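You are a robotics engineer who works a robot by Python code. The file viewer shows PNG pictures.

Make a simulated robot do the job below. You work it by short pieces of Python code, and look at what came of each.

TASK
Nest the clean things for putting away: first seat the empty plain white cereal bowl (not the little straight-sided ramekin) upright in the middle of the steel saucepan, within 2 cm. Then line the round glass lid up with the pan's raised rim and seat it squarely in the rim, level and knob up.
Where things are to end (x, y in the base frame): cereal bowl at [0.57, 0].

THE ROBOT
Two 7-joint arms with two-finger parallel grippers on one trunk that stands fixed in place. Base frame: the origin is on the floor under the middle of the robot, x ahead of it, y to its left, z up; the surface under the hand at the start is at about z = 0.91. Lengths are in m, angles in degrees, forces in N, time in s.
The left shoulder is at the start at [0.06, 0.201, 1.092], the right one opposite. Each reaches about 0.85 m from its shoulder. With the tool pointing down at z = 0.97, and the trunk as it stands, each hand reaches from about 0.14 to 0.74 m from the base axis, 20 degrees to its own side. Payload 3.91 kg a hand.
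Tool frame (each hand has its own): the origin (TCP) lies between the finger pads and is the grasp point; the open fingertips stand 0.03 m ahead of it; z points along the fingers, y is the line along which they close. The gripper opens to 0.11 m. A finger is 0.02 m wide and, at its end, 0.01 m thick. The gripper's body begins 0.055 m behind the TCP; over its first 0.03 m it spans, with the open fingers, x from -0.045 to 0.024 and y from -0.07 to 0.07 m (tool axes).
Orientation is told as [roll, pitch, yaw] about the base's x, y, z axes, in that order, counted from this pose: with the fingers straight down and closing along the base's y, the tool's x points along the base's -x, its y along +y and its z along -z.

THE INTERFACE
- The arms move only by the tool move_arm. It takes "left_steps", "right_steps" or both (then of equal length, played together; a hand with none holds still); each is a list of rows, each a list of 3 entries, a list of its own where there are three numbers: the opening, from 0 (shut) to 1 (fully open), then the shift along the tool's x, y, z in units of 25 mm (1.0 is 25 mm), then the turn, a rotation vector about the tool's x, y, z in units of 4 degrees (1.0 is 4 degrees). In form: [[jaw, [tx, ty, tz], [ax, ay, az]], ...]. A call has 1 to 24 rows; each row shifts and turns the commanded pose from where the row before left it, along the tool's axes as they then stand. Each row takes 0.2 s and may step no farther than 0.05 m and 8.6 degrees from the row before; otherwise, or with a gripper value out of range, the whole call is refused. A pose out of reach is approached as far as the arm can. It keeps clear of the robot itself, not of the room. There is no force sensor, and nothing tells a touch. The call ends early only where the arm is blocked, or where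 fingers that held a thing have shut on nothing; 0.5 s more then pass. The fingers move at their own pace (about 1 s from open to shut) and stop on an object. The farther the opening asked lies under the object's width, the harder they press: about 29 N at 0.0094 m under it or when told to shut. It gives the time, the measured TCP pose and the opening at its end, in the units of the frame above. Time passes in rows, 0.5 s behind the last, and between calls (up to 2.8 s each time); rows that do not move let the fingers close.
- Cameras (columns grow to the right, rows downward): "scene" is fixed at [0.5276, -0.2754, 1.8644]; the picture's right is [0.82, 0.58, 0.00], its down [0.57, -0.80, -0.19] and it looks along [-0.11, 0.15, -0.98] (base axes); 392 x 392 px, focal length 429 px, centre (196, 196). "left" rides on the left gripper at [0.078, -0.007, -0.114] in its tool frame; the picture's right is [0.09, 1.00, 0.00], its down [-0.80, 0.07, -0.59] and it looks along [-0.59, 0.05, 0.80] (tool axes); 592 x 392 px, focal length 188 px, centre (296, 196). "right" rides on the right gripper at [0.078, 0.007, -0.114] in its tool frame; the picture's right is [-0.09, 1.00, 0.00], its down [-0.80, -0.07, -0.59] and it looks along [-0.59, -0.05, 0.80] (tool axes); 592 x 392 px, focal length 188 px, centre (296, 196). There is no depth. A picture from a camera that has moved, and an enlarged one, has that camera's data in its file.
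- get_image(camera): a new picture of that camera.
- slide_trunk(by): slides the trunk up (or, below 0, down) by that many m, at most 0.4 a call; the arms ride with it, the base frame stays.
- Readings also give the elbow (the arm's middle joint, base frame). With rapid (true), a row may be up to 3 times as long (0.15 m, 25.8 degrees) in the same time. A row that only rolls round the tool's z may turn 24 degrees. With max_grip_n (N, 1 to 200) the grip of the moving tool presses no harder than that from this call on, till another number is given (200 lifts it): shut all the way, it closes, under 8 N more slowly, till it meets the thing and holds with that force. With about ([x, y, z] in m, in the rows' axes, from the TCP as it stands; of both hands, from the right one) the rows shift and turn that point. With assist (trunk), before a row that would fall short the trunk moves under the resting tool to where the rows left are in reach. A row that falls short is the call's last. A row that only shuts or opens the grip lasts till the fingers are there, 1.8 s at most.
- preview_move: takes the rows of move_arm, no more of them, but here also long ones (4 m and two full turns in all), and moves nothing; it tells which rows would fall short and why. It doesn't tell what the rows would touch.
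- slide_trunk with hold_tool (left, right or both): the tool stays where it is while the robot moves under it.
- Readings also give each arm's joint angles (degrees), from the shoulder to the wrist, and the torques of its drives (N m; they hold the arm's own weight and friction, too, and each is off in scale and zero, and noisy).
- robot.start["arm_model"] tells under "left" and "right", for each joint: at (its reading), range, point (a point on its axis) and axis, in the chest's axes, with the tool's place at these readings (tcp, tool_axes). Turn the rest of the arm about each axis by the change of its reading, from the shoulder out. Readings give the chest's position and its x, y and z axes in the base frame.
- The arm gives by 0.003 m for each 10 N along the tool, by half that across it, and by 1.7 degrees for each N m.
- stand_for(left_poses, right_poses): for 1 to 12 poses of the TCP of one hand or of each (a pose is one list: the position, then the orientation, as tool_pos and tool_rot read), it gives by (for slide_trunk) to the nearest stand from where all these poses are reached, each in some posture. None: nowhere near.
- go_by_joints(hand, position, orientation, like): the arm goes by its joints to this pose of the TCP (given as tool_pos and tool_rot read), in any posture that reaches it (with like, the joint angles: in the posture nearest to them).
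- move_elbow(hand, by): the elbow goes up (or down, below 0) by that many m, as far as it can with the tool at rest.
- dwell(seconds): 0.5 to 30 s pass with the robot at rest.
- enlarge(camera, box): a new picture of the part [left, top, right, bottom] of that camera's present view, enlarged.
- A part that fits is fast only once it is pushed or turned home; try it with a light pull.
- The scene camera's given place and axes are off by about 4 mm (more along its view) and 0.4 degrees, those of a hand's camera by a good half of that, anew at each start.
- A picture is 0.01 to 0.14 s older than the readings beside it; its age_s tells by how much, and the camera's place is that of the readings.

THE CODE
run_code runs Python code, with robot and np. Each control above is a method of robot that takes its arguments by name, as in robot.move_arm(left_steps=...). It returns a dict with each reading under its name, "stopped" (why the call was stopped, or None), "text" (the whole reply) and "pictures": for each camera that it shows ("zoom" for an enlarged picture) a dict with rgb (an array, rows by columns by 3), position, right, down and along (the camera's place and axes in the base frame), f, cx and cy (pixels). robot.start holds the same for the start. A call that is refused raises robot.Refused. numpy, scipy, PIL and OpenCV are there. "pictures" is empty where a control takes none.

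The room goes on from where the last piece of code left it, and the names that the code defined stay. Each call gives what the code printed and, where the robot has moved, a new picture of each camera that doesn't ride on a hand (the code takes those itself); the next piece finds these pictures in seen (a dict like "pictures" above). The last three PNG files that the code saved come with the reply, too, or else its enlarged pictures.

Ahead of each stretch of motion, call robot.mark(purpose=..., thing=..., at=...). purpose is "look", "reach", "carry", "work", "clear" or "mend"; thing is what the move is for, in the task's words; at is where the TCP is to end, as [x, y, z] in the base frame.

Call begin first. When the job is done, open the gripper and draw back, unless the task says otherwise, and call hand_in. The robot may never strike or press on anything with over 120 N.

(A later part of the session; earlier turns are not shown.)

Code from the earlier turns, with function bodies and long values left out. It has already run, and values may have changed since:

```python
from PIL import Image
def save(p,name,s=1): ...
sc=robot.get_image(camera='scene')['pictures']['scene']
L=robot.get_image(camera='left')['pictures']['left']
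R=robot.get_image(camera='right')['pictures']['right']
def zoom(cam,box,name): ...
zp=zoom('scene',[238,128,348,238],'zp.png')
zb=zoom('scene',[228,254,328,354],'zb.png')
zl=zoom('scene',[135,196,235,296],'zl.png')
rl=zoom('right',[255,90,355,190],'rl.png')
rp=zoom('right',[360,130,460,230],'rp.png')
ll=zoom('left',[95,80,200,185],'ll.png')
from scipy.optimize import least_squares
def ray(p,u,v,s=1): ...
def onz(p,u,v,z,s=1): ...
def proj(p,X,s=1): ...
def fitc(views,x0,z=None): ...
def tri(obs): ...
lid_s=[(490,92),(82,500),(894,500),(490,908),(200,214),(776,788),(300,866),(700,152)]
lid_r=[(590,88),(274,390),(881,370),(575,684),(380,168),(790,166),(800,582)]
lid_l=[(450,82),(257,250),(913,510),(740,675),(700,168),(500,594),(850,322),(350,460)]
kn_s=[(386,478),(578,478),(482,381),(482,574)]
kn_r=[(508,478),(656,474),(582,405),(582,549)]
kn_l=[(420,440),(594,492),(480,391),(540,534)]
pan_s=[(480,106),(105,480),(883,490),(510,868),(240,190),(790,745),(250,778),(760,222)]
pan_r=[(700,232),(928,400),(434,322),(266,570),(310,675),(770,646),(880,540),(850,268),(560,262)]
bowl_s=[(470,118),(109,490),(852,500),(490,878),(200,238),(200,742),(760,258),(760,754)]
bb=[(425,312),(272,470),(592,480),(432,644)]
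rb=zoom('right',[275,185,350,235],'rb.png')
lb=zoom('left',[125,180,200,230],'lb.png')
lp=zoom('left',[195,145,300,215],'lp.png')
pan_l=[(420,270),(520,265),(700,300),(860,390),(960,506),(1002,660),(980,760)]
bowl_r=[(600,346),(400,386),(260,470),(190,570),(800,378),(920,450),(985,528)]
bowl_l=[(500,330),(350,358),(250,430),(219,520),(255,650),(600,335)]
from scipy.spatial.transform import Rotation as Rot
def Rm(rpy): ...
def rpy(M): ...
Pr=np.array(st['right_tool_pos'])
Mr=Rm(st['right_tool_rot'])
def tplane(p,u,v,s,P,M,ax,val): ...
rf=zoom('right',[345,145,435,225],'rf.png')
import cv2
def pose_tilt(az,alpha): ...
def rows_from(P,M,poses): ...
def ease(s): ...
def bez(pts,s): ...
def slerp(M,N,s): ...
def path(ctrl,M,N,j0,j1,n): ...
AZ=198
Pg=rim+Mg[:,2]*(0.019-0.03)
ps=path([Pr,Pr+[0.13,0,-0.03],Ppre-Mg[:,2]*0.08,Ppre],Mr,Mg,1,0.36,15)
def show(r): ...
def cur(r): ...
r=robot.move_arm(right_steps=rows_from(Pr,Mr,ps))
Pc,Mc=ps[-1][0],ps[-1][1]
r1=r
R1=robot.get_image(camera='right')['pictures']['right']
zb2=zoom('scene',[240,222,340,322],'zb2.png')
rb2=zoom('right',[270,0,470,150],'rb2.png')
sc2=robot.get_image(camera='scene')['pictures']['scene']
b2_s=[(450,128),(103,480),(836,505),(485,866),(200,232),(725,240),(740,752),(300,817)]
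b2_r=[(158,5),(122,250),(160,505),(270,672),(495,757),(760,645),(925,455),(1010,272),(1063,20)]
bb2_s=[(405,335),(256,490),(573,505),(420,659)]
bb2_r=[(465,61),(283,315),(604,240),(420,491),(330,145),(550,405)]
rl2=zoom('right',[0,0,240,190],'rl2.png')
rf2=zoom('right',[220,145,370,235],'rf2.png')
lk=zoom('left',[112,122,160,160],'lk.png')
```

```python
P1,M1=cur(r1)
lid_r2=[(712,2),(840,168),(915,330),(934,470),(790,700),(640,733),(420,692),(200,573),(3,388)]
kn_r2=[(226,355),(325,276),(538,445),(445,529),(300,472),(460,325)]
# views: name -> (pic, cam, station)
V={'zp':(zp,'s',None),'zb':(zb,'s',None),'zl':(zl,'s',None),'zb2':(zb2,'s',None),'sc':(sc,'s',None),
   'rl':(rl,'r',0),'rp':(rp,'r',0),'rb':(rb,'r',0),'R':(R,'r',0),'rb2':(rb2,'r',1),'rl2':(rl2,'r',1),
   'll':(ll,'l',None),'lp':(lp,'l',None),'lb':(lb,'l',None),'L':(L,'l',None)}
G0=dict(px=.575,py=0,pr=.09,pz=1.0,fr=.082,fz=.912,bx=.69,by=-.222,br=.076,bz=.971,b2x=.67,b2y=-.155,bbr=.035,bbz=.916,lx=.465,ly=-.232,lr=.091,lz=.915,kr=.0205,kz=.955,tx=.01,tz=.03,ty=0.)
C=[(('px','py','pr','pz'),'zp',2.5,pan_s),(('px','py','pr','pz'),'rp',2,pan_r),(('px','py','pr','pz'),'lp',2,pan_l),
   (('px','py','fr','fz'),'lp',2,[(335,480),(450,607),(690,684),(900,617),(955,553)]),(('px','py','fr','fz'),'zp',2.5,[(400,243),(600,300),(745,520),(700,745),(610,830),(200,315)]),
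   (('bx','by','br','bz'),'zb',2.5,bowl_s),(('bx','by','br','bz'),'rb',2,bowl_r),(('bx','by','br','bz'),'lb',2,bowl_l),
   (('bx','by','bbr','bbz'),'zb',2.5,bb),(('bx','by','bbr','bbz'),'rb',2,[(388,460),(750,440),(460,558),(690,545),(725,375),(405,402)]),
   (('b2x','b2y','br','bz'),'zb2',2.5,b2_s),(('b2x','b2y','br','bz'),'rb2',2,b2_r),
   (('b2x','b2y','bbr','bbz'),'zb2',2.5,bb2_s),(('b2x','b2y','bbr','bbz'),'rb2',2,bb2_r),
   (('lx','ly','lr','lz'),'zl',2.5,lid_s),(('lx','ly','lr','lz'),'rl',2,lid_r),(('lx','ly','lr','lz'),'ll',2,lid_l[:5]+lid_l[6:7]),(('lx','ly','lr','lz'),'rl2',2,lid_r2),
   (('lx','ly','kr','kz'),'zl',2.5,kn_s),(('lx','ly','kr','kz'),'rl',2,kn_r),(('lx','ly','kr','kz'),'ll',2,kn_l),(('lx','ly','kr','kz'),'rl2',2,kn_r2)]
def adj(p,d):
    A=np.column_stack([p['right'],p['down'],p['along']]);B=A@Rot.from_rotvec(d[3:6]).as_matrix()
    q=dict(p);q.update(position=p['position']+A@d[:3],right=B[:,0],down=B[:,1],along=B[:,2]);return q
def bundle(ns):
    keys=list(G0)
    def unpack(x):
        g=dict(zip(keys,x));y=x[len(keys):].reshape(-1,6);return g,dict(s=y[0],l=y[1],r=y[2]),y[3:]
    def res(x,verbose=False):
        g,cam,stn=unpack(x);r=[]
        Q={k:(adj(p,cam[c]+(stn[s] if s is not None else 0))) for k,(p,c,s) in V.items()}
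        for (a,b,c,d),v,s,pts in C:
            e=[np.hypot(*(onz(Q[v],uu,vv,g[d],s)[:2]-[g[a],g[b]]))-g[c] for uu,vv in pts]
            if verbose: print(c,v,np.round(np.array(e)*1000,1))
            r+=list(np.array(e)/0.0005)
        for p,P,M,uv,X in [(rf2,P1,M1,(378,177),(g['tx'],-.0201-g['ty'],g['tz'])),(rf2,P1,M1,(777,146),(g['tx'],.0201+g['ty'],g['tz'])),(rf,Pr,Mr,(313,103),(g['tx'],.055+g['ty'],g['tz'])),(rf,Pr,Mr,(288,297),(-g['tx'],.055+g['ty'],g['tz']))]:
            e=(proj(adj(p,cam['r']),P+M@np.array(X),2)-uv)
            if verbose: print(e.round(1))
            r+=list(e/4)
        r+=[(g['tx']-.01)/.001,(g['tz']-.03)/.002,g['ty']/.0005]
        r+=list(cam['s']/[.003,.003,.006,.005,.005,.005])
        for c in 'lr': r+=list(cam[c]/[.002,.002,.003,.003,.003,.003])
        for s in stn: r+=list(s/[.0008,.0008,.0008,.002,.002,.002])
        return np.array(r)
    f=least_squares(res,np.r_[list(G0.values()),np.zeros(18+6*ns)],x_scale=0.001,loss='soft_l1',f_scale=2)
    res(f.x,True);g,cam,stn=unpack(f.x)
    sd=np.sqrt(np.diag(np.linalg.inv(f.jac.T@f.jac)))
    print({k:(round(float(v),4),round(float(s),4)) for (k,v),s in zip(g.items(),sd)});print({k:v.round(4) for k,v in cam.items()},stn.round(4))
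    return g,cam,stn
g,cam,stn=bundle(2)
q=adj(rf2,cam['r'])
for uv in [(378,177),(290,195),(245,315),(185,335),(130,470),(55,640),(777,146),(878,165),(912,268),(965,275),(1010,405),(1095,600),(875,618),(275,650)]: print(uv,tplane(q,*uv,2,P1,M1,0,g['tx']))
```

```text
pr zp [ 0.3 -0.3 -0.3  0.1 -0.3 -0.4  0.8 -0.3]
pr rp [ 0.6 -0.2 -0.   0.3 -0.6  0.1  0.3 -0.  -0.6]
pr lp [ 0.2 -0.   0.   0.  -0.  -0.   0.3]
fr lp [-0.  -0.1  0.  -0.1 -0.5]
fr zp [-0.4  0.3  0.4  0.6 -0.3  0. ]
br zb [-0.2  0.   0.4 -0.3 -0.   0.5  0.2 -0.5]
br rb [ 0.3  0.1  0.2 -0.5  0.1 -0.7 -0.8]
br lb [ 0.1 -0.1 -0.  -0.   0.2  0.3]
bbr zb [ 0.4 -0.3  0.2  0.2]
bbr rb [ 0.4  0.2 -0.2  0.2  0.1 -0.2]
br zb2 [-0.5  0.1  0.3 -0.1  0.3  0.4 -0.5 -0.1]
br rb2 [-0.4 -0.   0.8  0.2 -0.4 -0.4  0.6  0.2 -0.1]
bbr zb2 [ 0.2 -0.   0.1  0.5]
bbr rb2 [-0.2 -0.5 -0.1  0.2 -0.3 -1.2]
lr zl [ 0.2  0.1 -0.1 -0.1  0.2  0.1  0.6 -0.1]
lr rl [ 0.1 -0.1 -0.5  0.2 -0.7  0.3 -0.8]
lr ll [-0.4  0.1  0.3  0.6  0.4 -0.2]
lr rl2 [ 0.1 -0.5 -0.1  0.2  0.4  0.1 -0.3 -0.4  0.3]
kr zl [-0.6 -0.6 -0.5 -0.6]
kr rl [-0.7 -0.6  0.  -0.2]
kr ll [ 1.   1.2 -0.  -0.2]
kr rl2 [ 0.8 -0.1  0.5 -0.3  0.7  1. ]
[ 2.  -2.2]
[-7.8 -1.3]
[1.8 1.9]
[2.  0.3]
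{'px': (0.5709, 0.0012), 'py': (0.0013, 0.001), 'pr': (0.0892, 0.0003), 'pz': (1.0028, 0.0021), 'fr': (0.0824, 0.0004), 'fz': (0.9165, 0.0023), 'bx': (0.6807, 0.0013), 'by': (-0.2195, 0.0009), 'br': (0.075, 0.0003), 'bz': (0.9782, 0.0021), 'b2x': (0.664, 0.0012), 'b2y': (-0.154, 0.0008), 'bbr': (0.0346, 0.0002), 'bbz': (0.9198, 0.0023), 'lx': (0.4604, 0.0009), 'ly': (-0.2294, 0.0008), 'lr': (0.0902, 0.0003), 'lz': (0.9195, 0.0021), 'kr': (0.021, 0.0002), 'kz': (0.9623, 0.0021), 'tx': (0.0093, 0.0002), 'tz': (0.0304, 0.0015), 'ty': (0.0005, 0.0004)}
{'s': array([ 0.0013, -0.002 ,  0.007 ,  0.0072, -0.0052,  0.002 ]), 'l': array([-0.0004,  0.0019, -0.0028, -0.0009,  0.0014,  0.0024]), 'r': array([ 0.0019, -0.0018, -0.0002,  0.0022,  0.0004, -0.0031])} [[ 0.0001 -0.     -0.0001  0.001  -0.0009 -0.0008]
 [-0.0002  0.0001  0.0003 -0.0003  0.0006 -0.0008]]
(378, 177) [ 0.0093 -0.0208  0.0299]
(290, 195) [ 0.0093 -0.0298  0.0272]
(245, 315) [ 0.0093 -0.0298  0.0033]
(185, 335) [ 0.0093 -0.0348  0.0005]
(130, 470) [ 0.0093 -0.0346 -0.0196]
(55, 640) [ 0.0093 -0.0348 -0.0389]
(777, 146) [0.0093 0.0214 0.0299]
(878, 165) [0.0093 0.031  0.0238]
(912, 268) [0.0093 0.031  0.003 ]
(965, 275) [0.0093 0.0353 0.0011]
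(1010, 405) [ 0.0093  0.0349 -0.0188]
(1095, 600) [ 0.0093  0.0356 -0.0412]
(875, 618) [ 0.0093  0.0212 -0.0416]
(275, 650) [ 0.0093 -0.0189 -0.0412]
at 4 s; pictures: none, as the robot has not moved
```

```python
Mg,u=pose_tilt(AZ,12.5)
cb=np.array([g['b2x'],g['b2y'],0.9778])
rim=cb+u*0.0730
Pg=rim+Mg[:,2]*(0.017-0.03)
Pa=(P1+Pc)/2
ps=path([Pa,Pg-Mg[:,2]*0.06+[0.005,-0.02,0],Pg-Mg[:,2]*0.06,Pg-Mg[:,2]*0.04,Pg],Mc,Mg,0.36,0.27,10)
for p_ in ps: print((Mg.T@(p_[0]-Pg)).round(4))
robot.mark(purpose='reach',thing='cereal bowl',at=[float(x) for x in Pg])
r=robot.move_arm(right_steps=rows_from(Pa,Mc,ps)); show(r);print(Pg)
Pc,Mc=ps[-1][0],ps[-1][1]
r2=r;P2,M2=cur(r)
R2=robot.get_image(camera='right')['pictures']['right'];save(R2,'R2.png',2)
```

```text
[-0.0678  0.0006 -0.0488]
[-0.0536  0.0001 -0.0519]
[-0.0364 -0.0003 -0.0546]
[-0.0209 -0.0004 -0.0547]
[-0.0097 -0.0003 -0.0505]
[-0.0035 -0.0001 -0.0416]
[-0.0008 -0.     -0.029 ]
[-0.0001 -0.     -0.0153]
[-0.     -0.     -0.0044]
[0. 0. 0.]
{'stopped': None, 'time': 6.8, 'right_tool_pos': [0.5911, -0.1786, 0.9914], 'right_tool_rot': [12.9, -0.1, -72.1], 'right_grip_width': 0.03, 'right_joint angles': [-13.2, 41.6, -12.8, 80.7, -11.3, 47.6, 81.3], 'right_joint torques': [-4.54, -15.5, 2.15, -5.5, 0.04, -0.23, 0.04], 'right_elbow': [0.2786, -0.2378, 1.3469], "right joints allow a turn about the tool's z of": [130.0, -280.0], 'chest position': [0.0017, 0.0002, 1.0923]}
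[ 0.59192011 -0.17744523  0.99049185]
at 7 s; pictures: scene, R2.png
```

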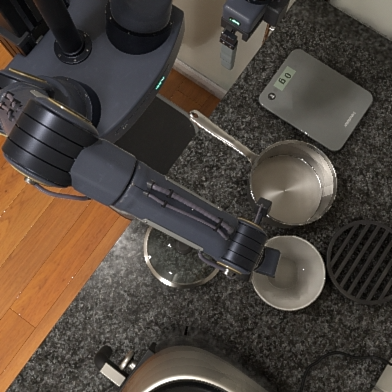

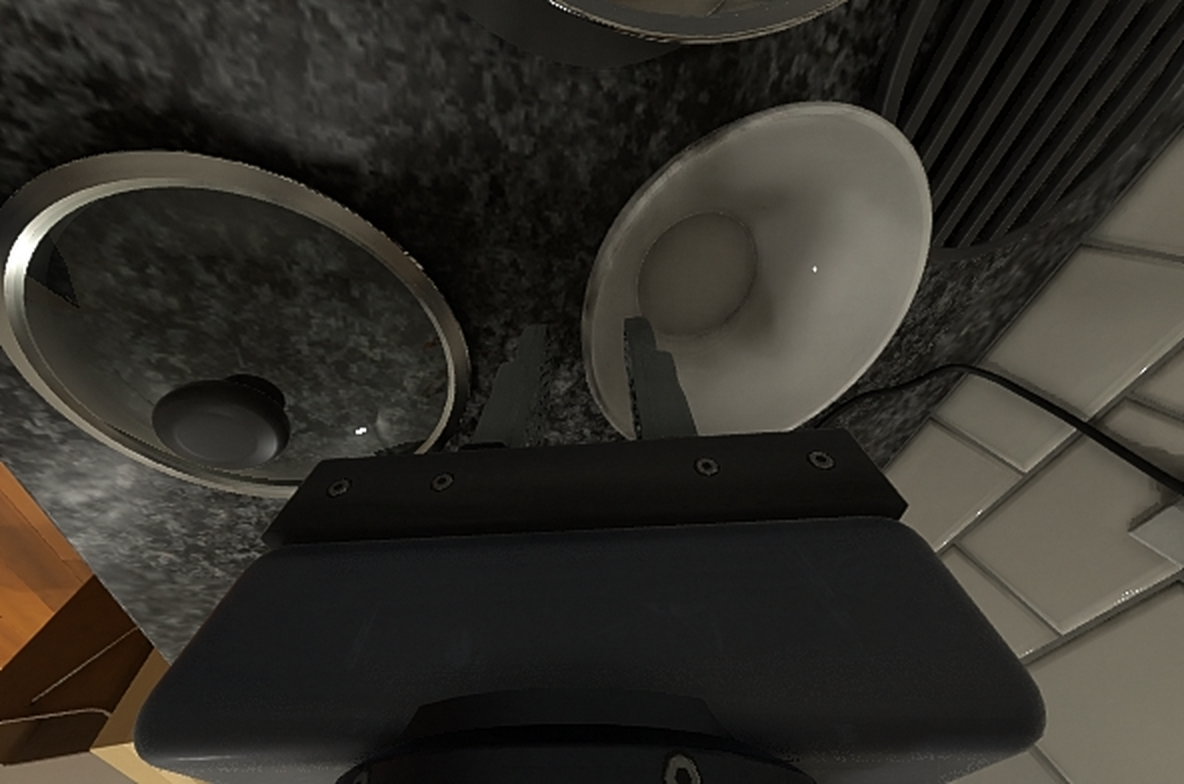

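```python
from scipy.ndimage import map_coordinates
from PIL import ImageDraw
def zoomq(cam_,box): return robot.enlarge(camera=cam_,box=box)['pictures']['zoom']
def circ(c,r_,n=np.array([0,0,1.]),ang=None):
    n=n/np.linalg.norm(n);a=np.array([1,0,0.]);a=a-n*(a@n);a/=np.linalg.norm(a);b=np.cross(n,a)
    t=np.radians(np.arange(0,360,10) if ang is None else np.array(ang))
    return np.array(c)+r_*(np.outer(np.cos(t),a)+np.outer(np.sin(t),b))
def edges(p,c,r_,n=np.array([0,0,1.]),ang=None,w=8,thr=6):
    gr=cv2.GaussianBlur(p['rgb'].astype(float).mean(2),(0,0),0.7)
    ang=np.arange(0,360,10) if ang is None else np.array(ang)
    A=proj(p,circ(c,r_,n,ang));B=proj(p,circ(c,r_,n,ang+1));O=proj(p,circ(c,r_*1.02,n,ang));out=[]
    for a,b,o in zip(A,B,O):
        t=(b-a)/np.linalg.norm(b-a);nn=np.array([t[1],-t[0]]);nn*=np.sign(nn@(o-a))
        s=np.arange(-w,w,.25);pts=a+np.outer(s,nn)
        if pts.min()<1 or pts[:,0].max()>gr.shape[1]-2 or pts[:,1].max()>gr.shape[0]-2: continue
        v=map_coordinates(gr,[pts[:,1]-.5,pts[:,0]-.5],order=3);d=-np.gradient(v,.25);k=d.argmax()
        if d[k]>thr: out.append(tuple(pts[k]))
    return out
def draw(p,name,pts=(),pts2=(),s=2,gain=1.4):
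    im=Image.fromarray(np.clip(p['rgb']*gain,0,255).astype('uint8'));im=im.resize((int(im.width*s),int(im.height*s)),Image.LANCZOS);d=ImageDraw.Draw(im)
    for P_,col in((pts,'red'),(pts2,'cyan')):
        for a,b in P_: d.ellipse([a*s-1.5,b*s-1.5,a*s+1.5,b*s+1.5],fill=col)
    im.save(name)
rb3=zoomq('right',[250,40,480,230]);rl3=zoomq('right',[0,65,250,255]);rp3=zoomq('right',[240,0,440,60])
e=edges(adj(rb3,cam['r']),cb,g['br'],ang=list(range(-60,221,20)))
draw(rb3,'rb3.png',e,proj(adj(rb3,cam['r']),circ(cb,g['br'])))
q=adj(rl3,cam['r']);draw(rl3,'rl3.png',[],list(proj(q,circ([g['lx'],g['ly'],g['lz']],g['lr'])))+list(proj(q,circ([g['lx'],g['ly'],g['kz']],g['kr']))))
q=adj(rp3,cam['r']);draw(rp3,'rp3.png',[],proj(q,circ([g['px'],g['py'],g['pz']],g['pr'])))
```

```text
at 7 s; pictures: rb3.png, rl3.png, rp3.png
```

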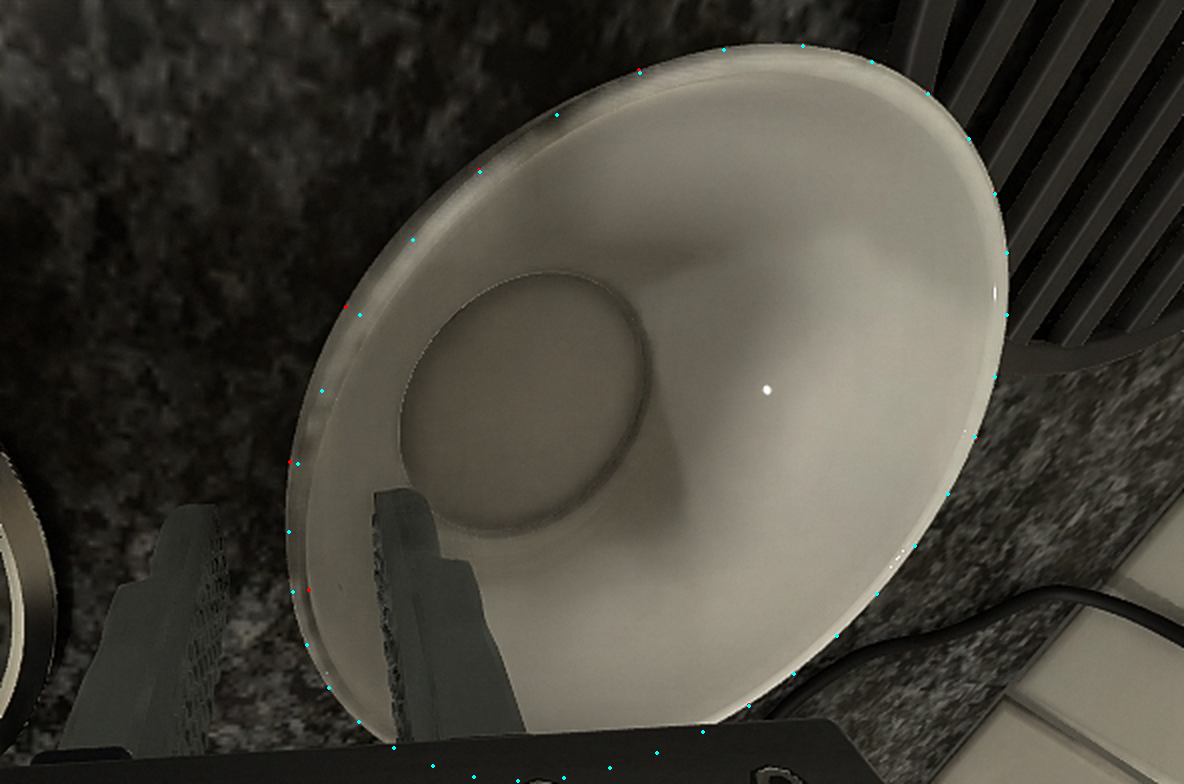

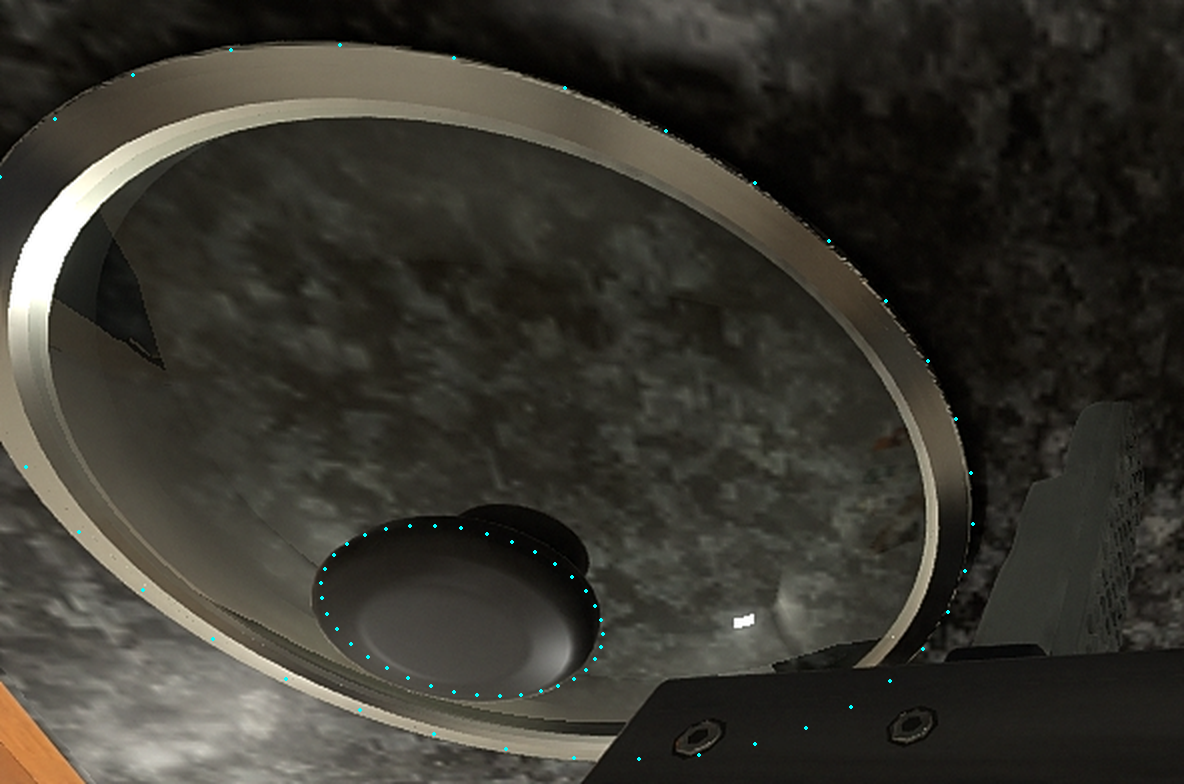

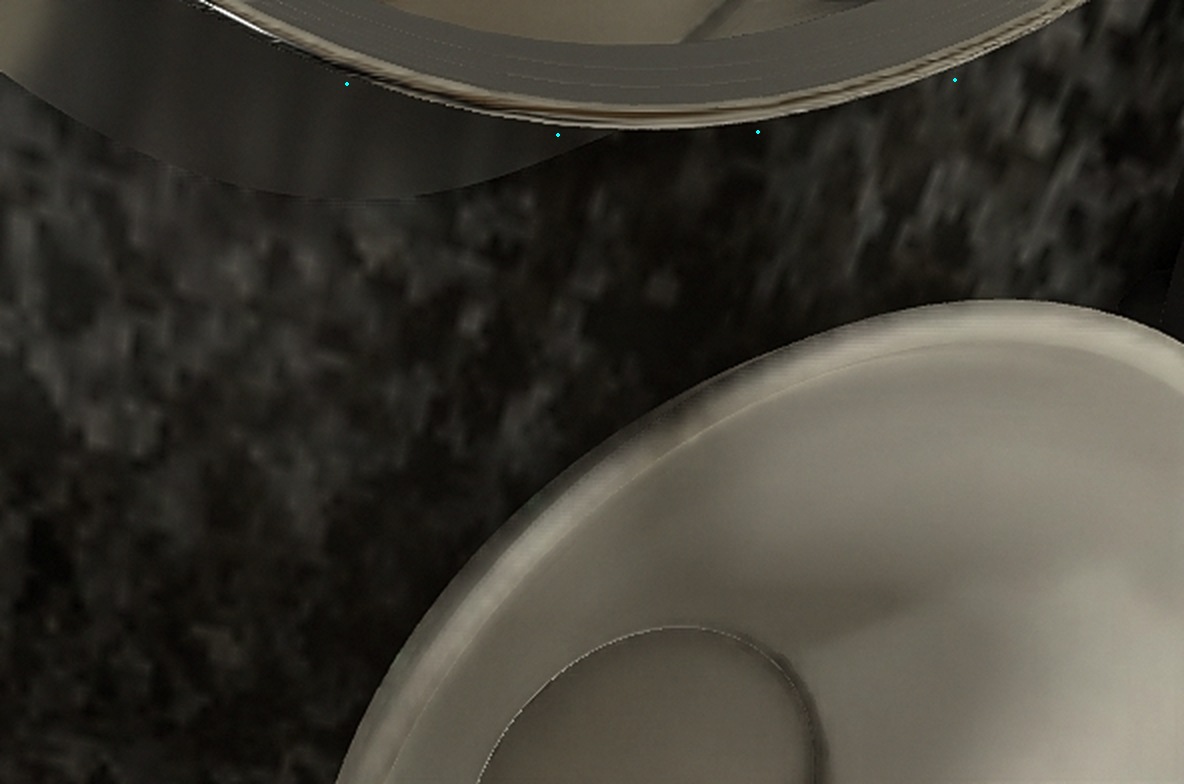

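```python
V.update(rb3=(rb3,'r',2),rl3=(rl3,'r',2),rp3=(rp3,'r',2))
b3=[(790,43),(930,93),(996,192),(1008,314),(948,494),(837,635),(748,706),(286,520),(305,645),(358,723),(639,69)]
bb3=[(550,271),(400,430),(651,375),(505,535),(450,310),(600,490)]
C+=[(('b2x','b2y','br','bz'),'rb3',2,b3),(('b2x','b2y','bbr','bbz'),'rb3',2,bb3),
    (('lx','ly','lr','lz'),'rl3',2,[(52,114),(230,46),(340,41),(565,87),(755,184),(885,302),(971,520),(212,641),(78,534),(505,752)]),
    (('px','py','pr','pz'),'rp3',2,[(200,2),(352,74),(640,130),(950,70),(1085,2)])]
g,cam,stn=bundle(3)
def fit_bowl(p,rimpts,botpts,P,M,s=2):
    q=adj(p,cam['r'])
    def res(x):
        c=P+M@x[:3];n=M@np.array([x[3],x[4],-1.]);n/=np.linalg.norm(n);r=[]
        for pts,cc,rr in((rimpts,c,g['br']),(botpts,c-n*(g['bz']-g['bbz']),g['bbr'])):
            for uu,vv in pts:
                o,d=ray(q,uu,vv,s);X=o+d*((cc-o)@n)/(d@n);r.append(np.linalg.norm(X-cc)-rr)
        return r
    f=least_squares(res,[0,.07,0,0,.2]);n=np.array([f.x[3],f.x[4],-1.]);n/=np.linalg.norm(n)
    e=np.array([0,-1.,0]);e-=n*(e@n);e/=np.linalg.norm(e)
    print('centre tool',f.x[:3].round(4),'tilt',np.degrees(np.arctan(f.x[3:])).round(1),'rim pt',(f.x[:3]+e*g['br']).round(4),'rms',np.std(f.fun).round(4),'world',(P+M@f.x[:3]).round(4),(M@n).round(3))
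    return f.x[:3],n
fit_bowl(rb3,b3,bb3,P2,M2)
q=adj(rp3,cam['r']+stn[2])
for z in (1.003,0.998,.994,.99): print(z,[np.hypot(*(onz(q,*uv,z,2)[:2]-[g['px'],g['py']])).round(4) for uv in [(640,130),(640,104),(640,44)]])
for z in (.912,.916): print(z,[np.hypot(*(onz(q,*uv,z,2)[:2]-[g['px'],g['py']])).round(4) for uv in [(340,201),(5,75),(560,155)]])
```

```text
pr zp [ 0.3 -0.3 -0.3  0.2 -0.3 -0.3  0.8 -0.3]
pr rp [ 0.6 -0.2  0.   0.3 -0.5  0.2  0.3 -0.  -0.6]
pr lp [ 0.2 -0.   0.   0.  -0.  -0.   0.3]
fr lp [ 0.  -0.1  0.  -0.1 -0.6]
fr zp [-0.4  0.3  0.5  0.6 -0.3  0. ]
br zb [-0.1  0.   0.5 -0.2  0.   0.6  0.3 -0.4]
br rb [ 0.1 -0.   0.1 -0.6 -0.  -0.8 -0.8]
br lb [ 0.  -0.1 -0.  -0.   0.3  0.2]
bbr zb [ 0.3 -0.3  0.   0.1]
bbr rb [ 0.3  0.1 -0.5 -0.1  0.2 -0.1]
br zb2 [-0.4  0.1  0.4 -0.1  0.3  0.5 -0.4 -0.1]
br rb2 [-0.5 -0.1  0.7  0.2 -0.3 -0.3  0.7  0.3  0.1]
bbr zb2 [ 0.1 -0.  -0.   0.4]
bbr rb2 [-0.4 -0.4 -0.5  0.1 -0.2 -1.6]
lr zl [ 0.2  0.1 -0.2 -0.1  0.2  0.1  0.5 -0.1]
lr rl [ 0.1 -0.1 -0.5  0.2 -0.7  0.3 -0.8]
lr ll [-0.4  0.1  0.3  0.5  0.4 -0.1]
lr rl2 [ 0.1 -0.5 -0.1  0.2  0.3  0.1 -0.3 -0.4  0.3]
kr zl [-0.6 -0.6 -0.5 -0.6]
kr rl [-0.6 -0.6  0.  -0.1]
kr ll [ 1.   1.2 -0.  -0.2]
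kr rl2 [ 0.8 -0.1  0.6 -0.3  0.7  1. ]
br rb3 [-0.2 -0.1 -0.1  0.  -0.  -0.5 -0.2  0.4  0.1  0.1  0. ]
bbr rb3 [-0.1 -0.5  0.7  0.1  1.4  1.3]
lr rl3 [-0.   0.1  0.2  0.1 -0.  -0.1 -0.1 -0.1 -0.4  0.7]
pr rp3 [-0.2 -0.1  0.1  0.1 -0.2]
[ 1.6 -2.2]
[-8.1 -1.3]
[1.7 1.9]
[2.  0.3]
{'px': (0.5707, 0.001), 'py': (0.0014, 0.0009), 'pr': (0.0891, 0.0003), 'pz': (1.003, 0.0019), 'fr': (0.0823, 0.0004), 'fz': (0.9167, 0.0022), 'bx': (0.6804, 0.0011), 'by': (-0.2192, 0.0008), 'br': (0.0749, 0.0003), 'bz': (0.9782, 0.0019), 'b2x': (0.6637, 0.001), 'b2y': (-0.1539, 0.0007), 'bbr': (0.0346, 0.0002), 'bbz': (0.9206, 0.002), 'lx': (0.4604, 0.0008), 'ly': (-0.2292, 0.0007), 'lr': (0.0902, 0.0003), 'lz': (0.9198, 0.0019), 'kr': (0.021, 0.0002), 'kz': (0.9625, 0.0019), 'tx': (0.0093, 0.0002), 'tz': (0.0304, 0.0015), 'ty': (0.0005, 0.0004)}
{'s': array([ 0.0012, -0.002 ,  0.0078,  0.0074, -0.0051,  0.0017]), 'l': array([-0.0006,  0.0021, -0.0026, -0.0004,  0.0018,  0.0023]), 'r': array([ 0.002 , -0.0018, -0.    ,  0.0024,  0.0001, -0.0032])} [[ 0.0003 -0.0002 -0.0001  0.0003 -0.0005 -0.0009]
 [-0.0002 -0.0001  0.0001 -0.0002  0.0004 -0.0012]
 [ 0.0002  0.0003  0.0003  0.0007 -0.0001  0.0005]]
centre tool [0.0016 0.0713 0.0305] tilt [ 0.1 12.2] rim pt [ 0.0016 -0.0019  0.0147] rms 0.0005 world [ 0.6633 -0.1537  0.9776] [-0.012 -0.001  1.   ]
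1.003 [np.float64(0.0892), np.float64(0.0879), np.float64(0.0849)]
0.998 [np.float64(0.0886), np.float64(0.0872), np.float64(0.084)]
0.994 [np.float64(0.0882), np.float64(0.0867), np.float64(0.0834)]
0.99 [np.float64(0.0878), np.float64(0.0862), np.float64(0.0828)]
0.912 [np.float64(0.0847), np.float64(0.0844), np.float64(0.0855)]
0.916 [np.float64(0.0851), np.float64(0.0849), np.float64(0.0854)]
at 7 s; pictures: none, as the robot has not moved
```

```python
r=robot.move_arm(right_steps=[[0,[0,0,0],[0,0,0]]]); show(r)
r3=r;P3,M3=cur(r)
rb4=zoomq('right',[250,40,480,230])
draw(rb4,'rb4.png',[],proj(adj(rb4,cam['r']),circ(cb,g['br'])))
```

```text
{'stopped': None, 'time': 7.7, 'right_tool_pos': [0.5919, -0.1765, 0.9931], 'right_tool_rot': [13.4, -0.2, -71.9], 'right_grip_width': 0.0041, 'right_joint angles': [-13.1, 41.3, -12.6, 81.1, -11.2, 46.8, 81.0], 'right_joint torques': [-2.97, -14.49, 1.29, -4.23, -0.07, 0.01, 0.12], 'right_elbow': [0.2757, -0.2439, 1.3472], "right joints allow a turn about the tool's z of": [130.0, -280.0], 'chest position': [0.0013, 0.0005, 1.0924]}
at 8 s; pictures: scene, rb4.png
```

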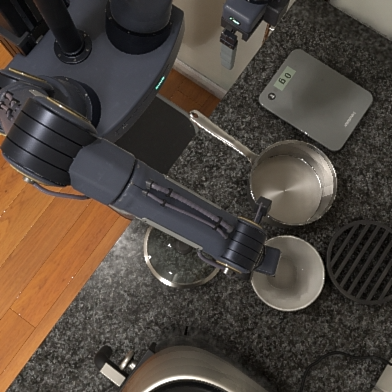

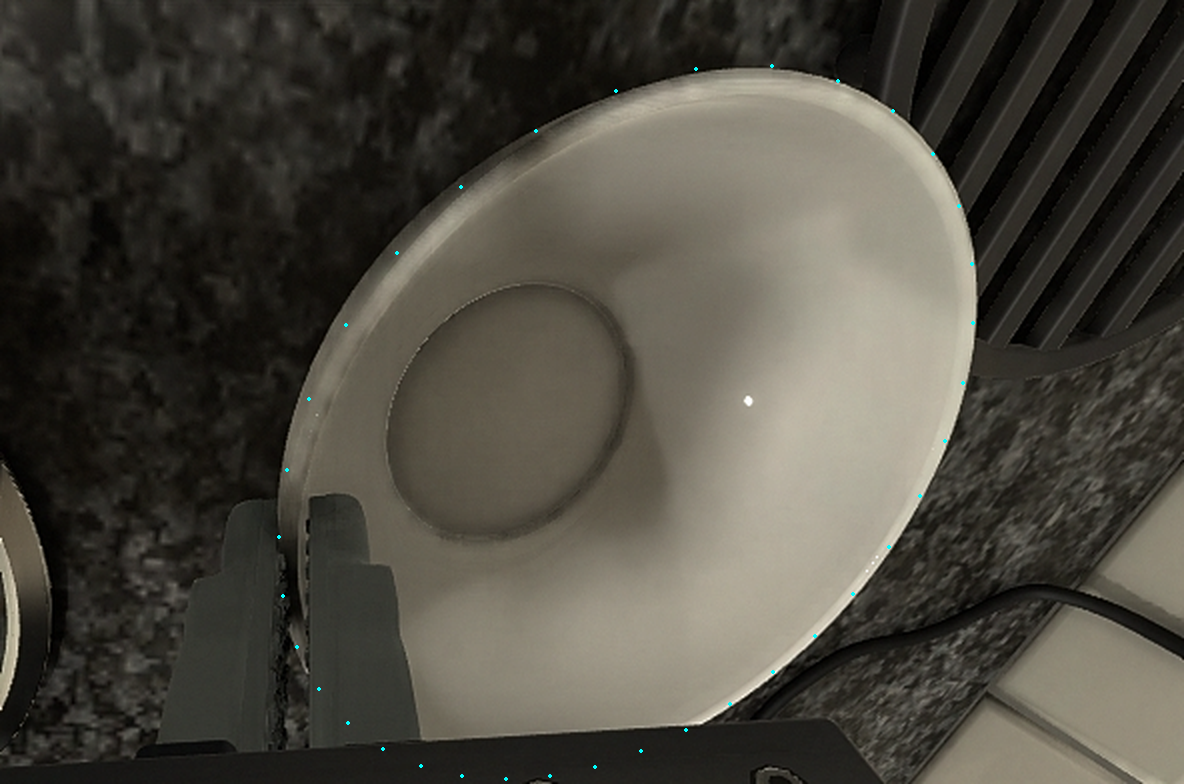

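```python
pan=np.array([g['px'],g['py'],g['pz']])
robot.mark(purpose='carry',thing='cereal bowl',at=[0.505,-0.02,1.005])
ps=path([Pc,Pc+[0,0,0.04]],Mc,Mc,0,0,5)
r=robot.move_arm(right_steps=rows_from(Pc,Mc,ps)); show(r)
Pc,Mc=ps[-1][0],ps[-1][1];print(Pc)
r4=r;P4,M4=cur(r)
rb5=zoomq('right',[250,40,480,230]);draw(rb5,'rb5.png')
```

```text
{'stopped': None, 'time': 9.1, 'right_tool_pos': [0.5897, -0.1773, 1.0322], 'right_tool_rot': [12.3, 0.0, -72.1], 'right_grip_width': 0.0034, 'right_joint angles': [-14.9, 38.8, -12.9, 77.7, -11.1, 54.2, 81.3], 'right_joint torques': [-4.79, -17.45, 2.36, -6.33, 0.02, -0.58, 0.01], 'right_elbow': [0.2629, -0.2401, 1.3586], "right joints allow a turn about the tool's z of": [130.0, -280.0], 'chest position': [0.0019, 0.0001, 1.0923]}
[ 0.59192011 -0.17744523  1.03049185]
at 9 s; pictures: scene, rb5.png
```

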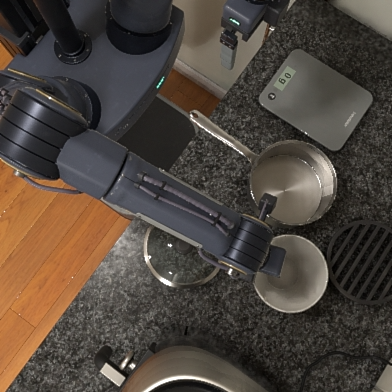

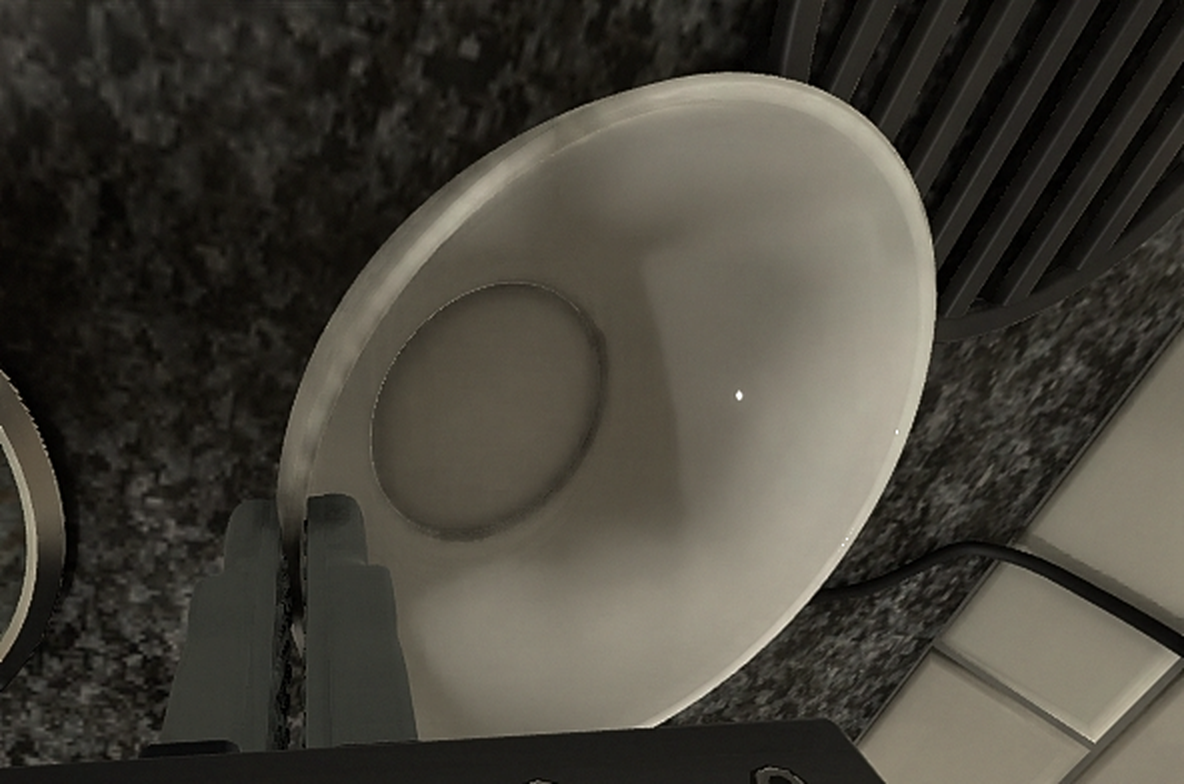

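```python
def snap(p,pts,cen,s=2,w=6):
    gr=cv2.GaussianBlur(p['rgb'].astype(float).mean(2),(0,0),0.6);out=[]
    for a in pts:
        a=np.array(a)/s;nn=a-np.array(cen)/s;nn/=np.linalg.norm(nn)
        t=np.arange(-w,w,.2);X=a+np.outer(t,nn);v=map_coordinates(gr,[X[:,1]-.5,X[:,0]-.5],order=3,mode='nearest')
        out.append(tuple(X[(-np.gradient(v)).argmax()]*s))
    return out
b5=snap(rb5,[(730,71),(850,106),(920,195),(937,300),(905,440),(820,588),(740,668),(670,715),(277,485),(600,98),(480,160)],(600,400))
bb5=[(515,282),(372,435),(606,375),(465,541),(420,320),(560,488)]
cT,nT=fit_bowl(rb5,b5,bb5,P4,M4)
cT2,nT2=fit_bowl(rb5,b5,[],P4,M4)
# 2D clearance: s outward along u, z up
def clear(alpha,H=0.0675,floor=0.9150):
    a=np.radians(alpha);ey=np.array([-np.cos(a),np.sin(a)]);ez=np.array([-np.sin(a),-np.cos(a)])
    T=lambda y,z:y*ey+z*ez
    c=T(cT[1],cT[2]);n=T(nT[1],nT[2]);e=np.array([n[1],-n[0]])
    foot=[c-n*H+e*k*0.035 for k in(-1,1)];z0=floor-min(f[1] for f in foot)
    wall=lambda z:np.interp(z,[0,0.994,1.003,1.0031],[.083,.083,.088,1])
    far=c-e*.075;near=c+e*.075
    smin=-wall(far[1]+z0)-far[0]
    fp=[T(-.0017-(.0098 if z>.002 else .0148),z) for z in np.arange(-.04,.028,.0005)]
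    smax=min(wall(p[1]+z0)-p[0]-.0005 for p in fp)
    print(alpha,'tilt',np.degrees(np.arctan2(-n[0],n[1])).round(1),'tcp z',round(z0,4),'s range',round(smin,4),round(smax,4),'rim z',(near[1]+z0).round(4),'foot centre s',(smin+(foot[0][0]+.035)).round(4))
for al in (4,6,8,10,12,14,16,18): clear(al)
```

```text
centre tool [-0.0016  0.0686  0.0378] tilt [-0.2 16.4] rim pt [-0.0017 -0.0032  0.0166] rms 0.0006 world [ 0.6617 -0.1558  1.0099] [0.069 0.019 0.997]
centre tool [-0.0016  0.0681  0.037 ] tilt [-0.7 16.4] rim pt [-0.0019 -0.0038  0.0157] rms 0.0003 world [ 0.661  -0.1559  1.0106] [0.073 0.01  0.997]
4 tilt 12.4 tcp z 1.0213 s range 0.0613 0.0729 rim z 1.0045 foot centre s 0.0056
6 tilt 10.4 tcp z 1.0181 s range 0.063 0.0735 rim z 1.0012 foot centre s 0.0035
8 tilt 8.4 tcp z 1.0148 s range 0.0644 0.0738 rim z 0.9978 foot centre s 0.0014
10 tilt 6.4 tcp z 1.0113 s range 0.0657 0.0739 rim z 0.9943 foot centre s -0.0007
12 tilt 4.4 tcp z 1.0077 s range 0.0667 0.0715 rim z 0.9907 foot centre s -0.0029
14 tilt 2.4 tcp z 1.004 s range 0.0676 0.0694 rim z 0.987 foot centre s -0.0052
16 tilt 0.4 tcp z 1.0001 s range 0.0684 0.0671 rim z 0.9833 foot centre s -0.0075
18 tilt -1.6 tcp z 0.9982 s range 0.0689 0.0665 rim z 0.9814 foot centre s -0.0099
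at 9 s; pictures: none, as the robot has not moved
```

```python
Mp,u=pose_tilt(AZ,11)
Pabove=np.r_[pan[:2]+u[:2]*0.0685,1.052]
prof=np.array([(0,.075),(.01,.0725),(.02,.0705),(.03,.066),(.04,.06),(.05,.052),(.06,.042),(.068,.037)])
def bowlpts(P,M):
    c=P+M@cT;n=M@nT
    return np.vstack([circ(c-n*h,np.interp(h,*prof.T),n,np.arange(0,360,4)) for h in np.linspace(0,.068,18)]+[circ(c-n*.068,k,n) for k in (.03,.02,.01)])
def panclear(X):
    rr=np.hypot(*(X[:,:2]-pan[:2]).T);dz=np.maximum(X[:,2]-1.003,0);dr=np.maximum(np.abs(rr-.086)-.003,0);return np.hypot(dz,dr).min()
ps=path([Pc,Pc+[0,0,0.10],Pc+[0,0,.13],Pabove+[0,0,.11],Pabove+[0,0,.08],Pabove],Mc,Mp,0,0,20)
for p_ in ps: print(p_[0].round(3),panclear(bowlpts(p_[0],p_[1])).round(4))
print(robot.preview_move(right_steps=rows_from(Pc,Mc,ps+[(Pabove-[0,0,.045],Mp,0)]))['text'])
```

```text
[ 0.592 -0.177  1.034] 0.0206
[ 0.592 -0.177  1.044] 0.0225
[ 0.592 -0.177  1.058] 0.0264
[ 0.591 -0.176  1.075] 0.0327
[ 0.589 -0.173  1.093] 0.0395
[ 0.586 -0.166  1.11 ] 0.0446
[ 0.58  -0.155  1.124] 0.0433
[ 0.571 -0.14   1.135] 0.0433
[ 0.561 -0.12   1.142] 0.0466
[ 0.549 -0.099  1.144] 0.0479
[ 0.537 -0.077  1.143] 0.046
[ 0.526 -0.057  1.138] 0.0415
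[ 0.518 -0.042  1.129] 0.0385
[ 0.512 -0.031  1.117] 0.0384
[ 0.508 -0.024  1.103] 0.0337
[ 0.506 -0.021  1.088] 0.0255
[ 0.506 -0.02   1.074] 0.0179
[ 0.506 -0.02   1.063] 0.0119
[ 0.506 -0.02   1.055] 0.0085
[ 0.506 -0.02   1.052] 0.0076
every row is in reach
at 9 s; pictures: scene
```

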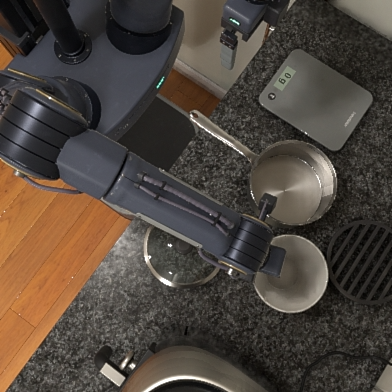

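```python
Pabove=np.r_[pan[:2]+u[:2]*0.0675,1.066]
ps=path([Pc,Pc+[0,0,0.09],Pc+[0,0,.115],Pabove+[0,0,.085],Pabove+[0,0,.06],Pabove],Mc,Mp,0,0,17)
print(min(panclear(bowlpts(p_[0],p_[1])) for p_ in ps[:-3]))
r=robot.move_arm(right_steps=rows_from(Pc,Mc,ps)); show(r)
Pc,Mc=ps[-1][0],ps[-1][1];print(Pc)
r5=r;P5,M5=cur(r)
rb6=zoomq('right',[250,40,480,230]);q=adj(rb6,cam['r'])
draw(rb6,'rb6.png',proj(q,circ(pan,g['pr'])),proj(q,circ(P5+M5@cT,g['br'],M5@nT)))
zp2=zoomq('scene',[238,128,348,238]);q=adj(zp2,cam['s'])
draw(zp2,'zp2.png',proj(q,circ(pan,g['pr'])),proj(q,circ(P5+M5@cT,g['br'],M5@nT)),s=2.5)
lp2=zoomq('left',[175,135,300,215]);q=adj(lp2,cam['l'])
draw(lp2,'lp2.png',proj(q,circ(pan,g['pr'])),proj(q,circ(P5+M5@cT,g['br'],M5@nT)))
```

```text
0.020819815474022008
{'stopped': None, 'time': 12.9, 'right_tool_pos': [0.5057, -0.0203, 1.0677], 'right_tool_rot': [10.9, -0.2, -71.9], 'right_grip_width': 0.0034, 'right_joint angles': [-35.9, 36.2, -11.0, 86.3, -15.8, 56.9, 105.6], 'right_joint torques': [-3.98, -15.24, 2.5, -6.65, -0.03, -0.43, -0.08], 'right_elbow': [0.2229, -0.1858, 1.3881], "right joints allow a turn about the tool's z of": [110.0, -310.0], 'chest position': [0.0028, 0.0015, 1.0921]}
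[ 0.50645977 -0.01949811  1.066     ]
at 13 s; pictures: scene, rb6.png, zp2.png, lp2.png
```

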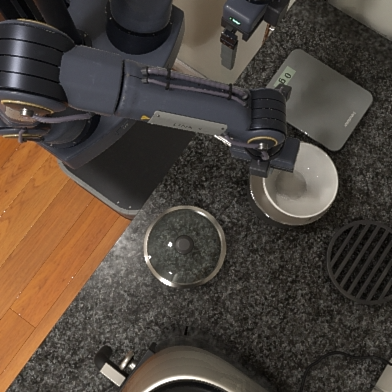

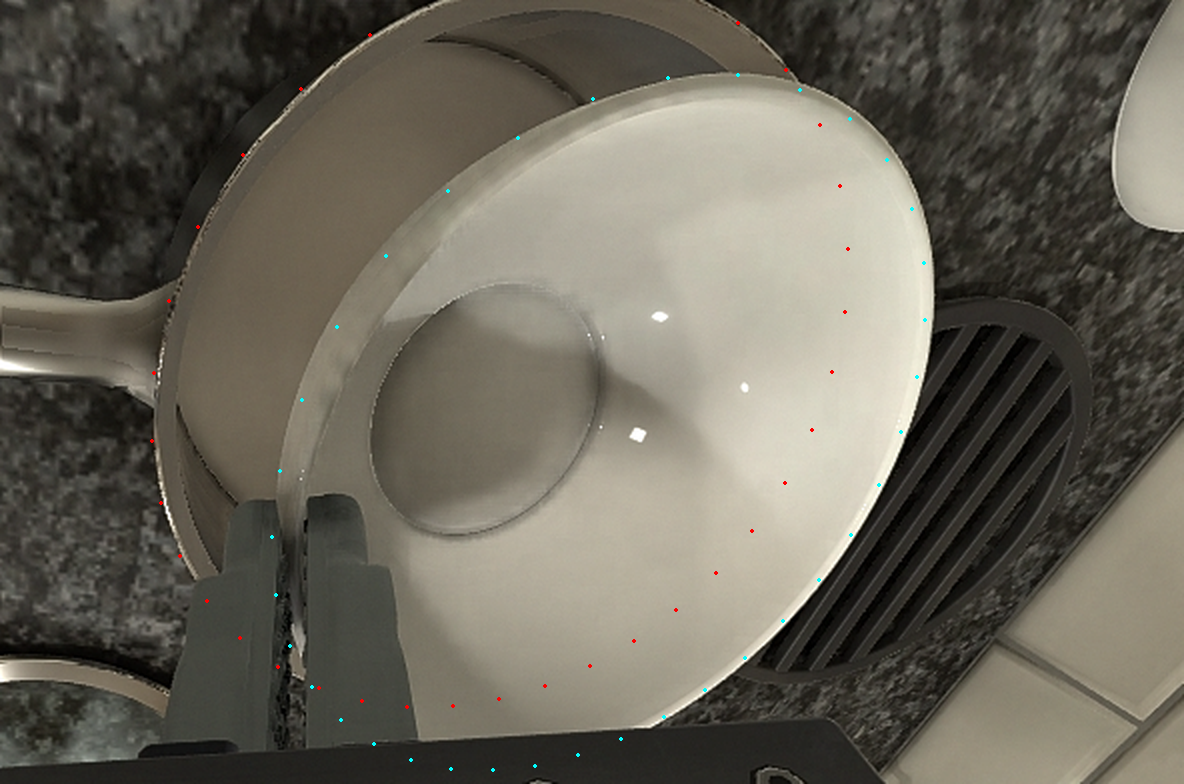

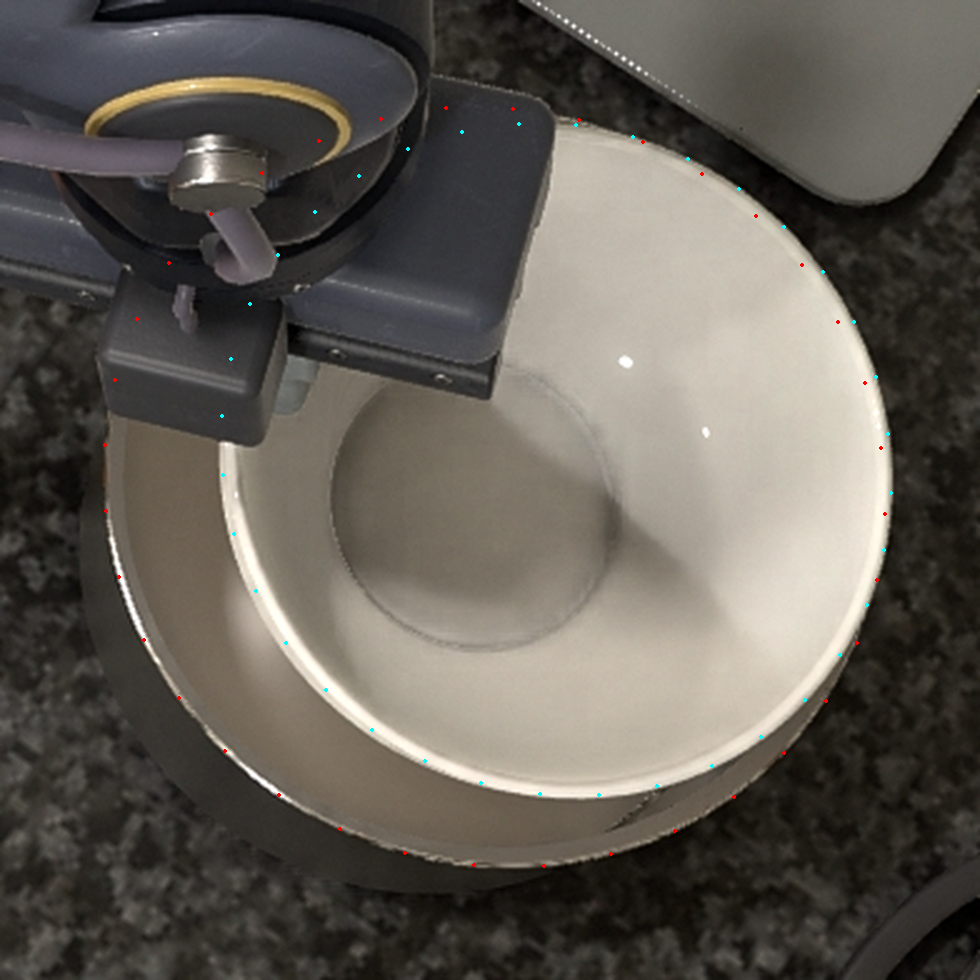

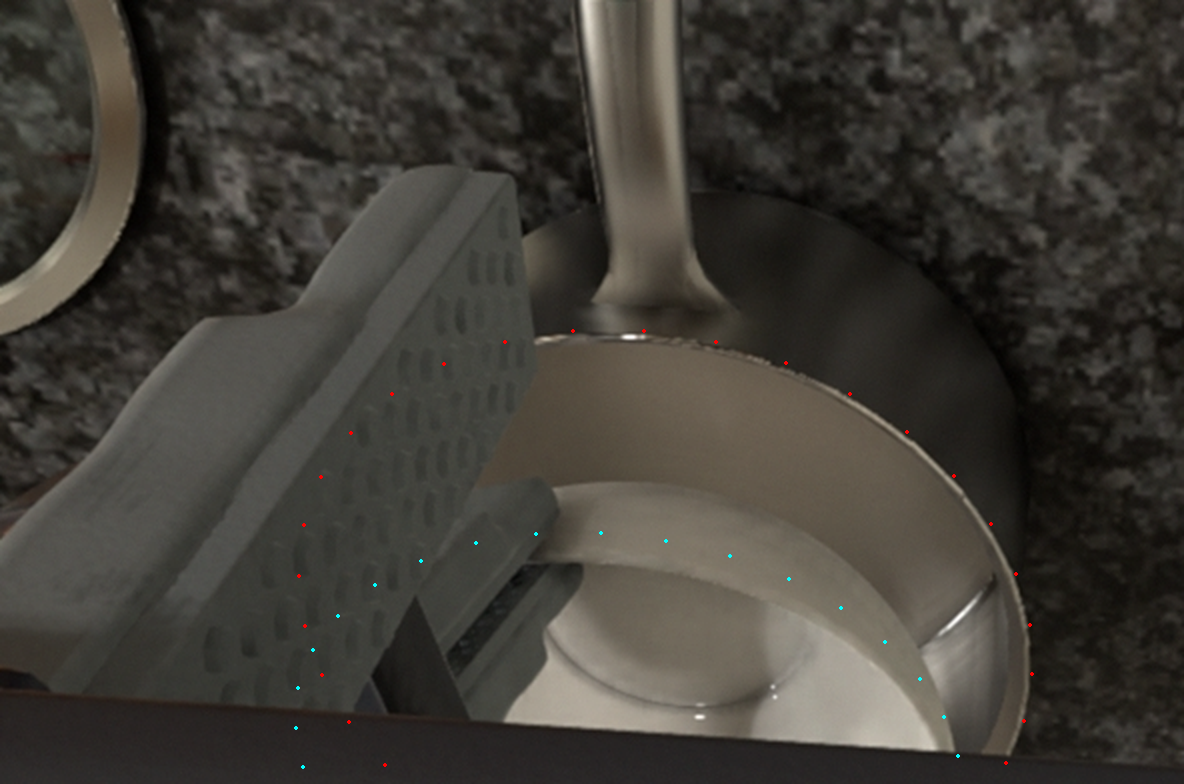

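```python
Pd=Pc.copy();Pd[2]=1.0043
ps=path([Pc,Pd+[0,0,.012],Pd],Mc,Mc,0,0,10)
r=robot.move_arm(right_steps=rows_from(Pc,Mc,ps)); show(r)
Pc,Mc=ps[-1][0],ps[-1][1];print(Pc)
r6=r;P6,M6=cur(r)
def views(P,M):
    a=zoomq('right',[250,40,480,230]);q=adj(a,cam['r'])
    draw(a,'rb6.png',proj(q,circ(pan,g['pr'])),proj(q,circ(P+M@cT,g['br'],M@nT)))
    b=zoomq('scene',[238,128,348,238]);q=adj(b,cam['s'])
    draw(b,'zp2.png',proj(q,circ(pan,g['pr'])),proj(q,circ(P+M@cT,g['br'],M@nT)),s=2.5)
    c=zoomq('left',[175,135,300,215]);q=adj(c,cam['l'])
    draw(c,'lp2.png',proj(q,circ(pan,g['pr'])),proj(q,circ(P+M@cT,g['br'],M@nT)))
    return a,b,c
rb7,zp7,lp7=views(P6,M6)
```

```text
{'stopped': None, 'time': 15.2, 'right_tool_pos': [0.5055, -0.0193, 1.008], 'right_tool_rot': [11.7, -0.1, -72.0], 'right_grip_width': 0.0038, 'right_joint angles': [-34.5, 40.6, -12.0, 91.6, -16.4, 46.3, 106.5], 'right_joint torques': [-3.05, -12.43, 1.52, -5.36, -0.09, -0.36, -0.03], 'right_elbow': [0.2398, -0.1717, 1.3769], "right joints allow a turn about the tool's z of": [110.0, -310.0], 'chest position': [0.0005, 0.0009, 1.092]}
[ 0.50645977 -0.01949811  1.0043    ]
at 15 s; pictures: scene, rb6.png, zp2.png, lp2.png
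```

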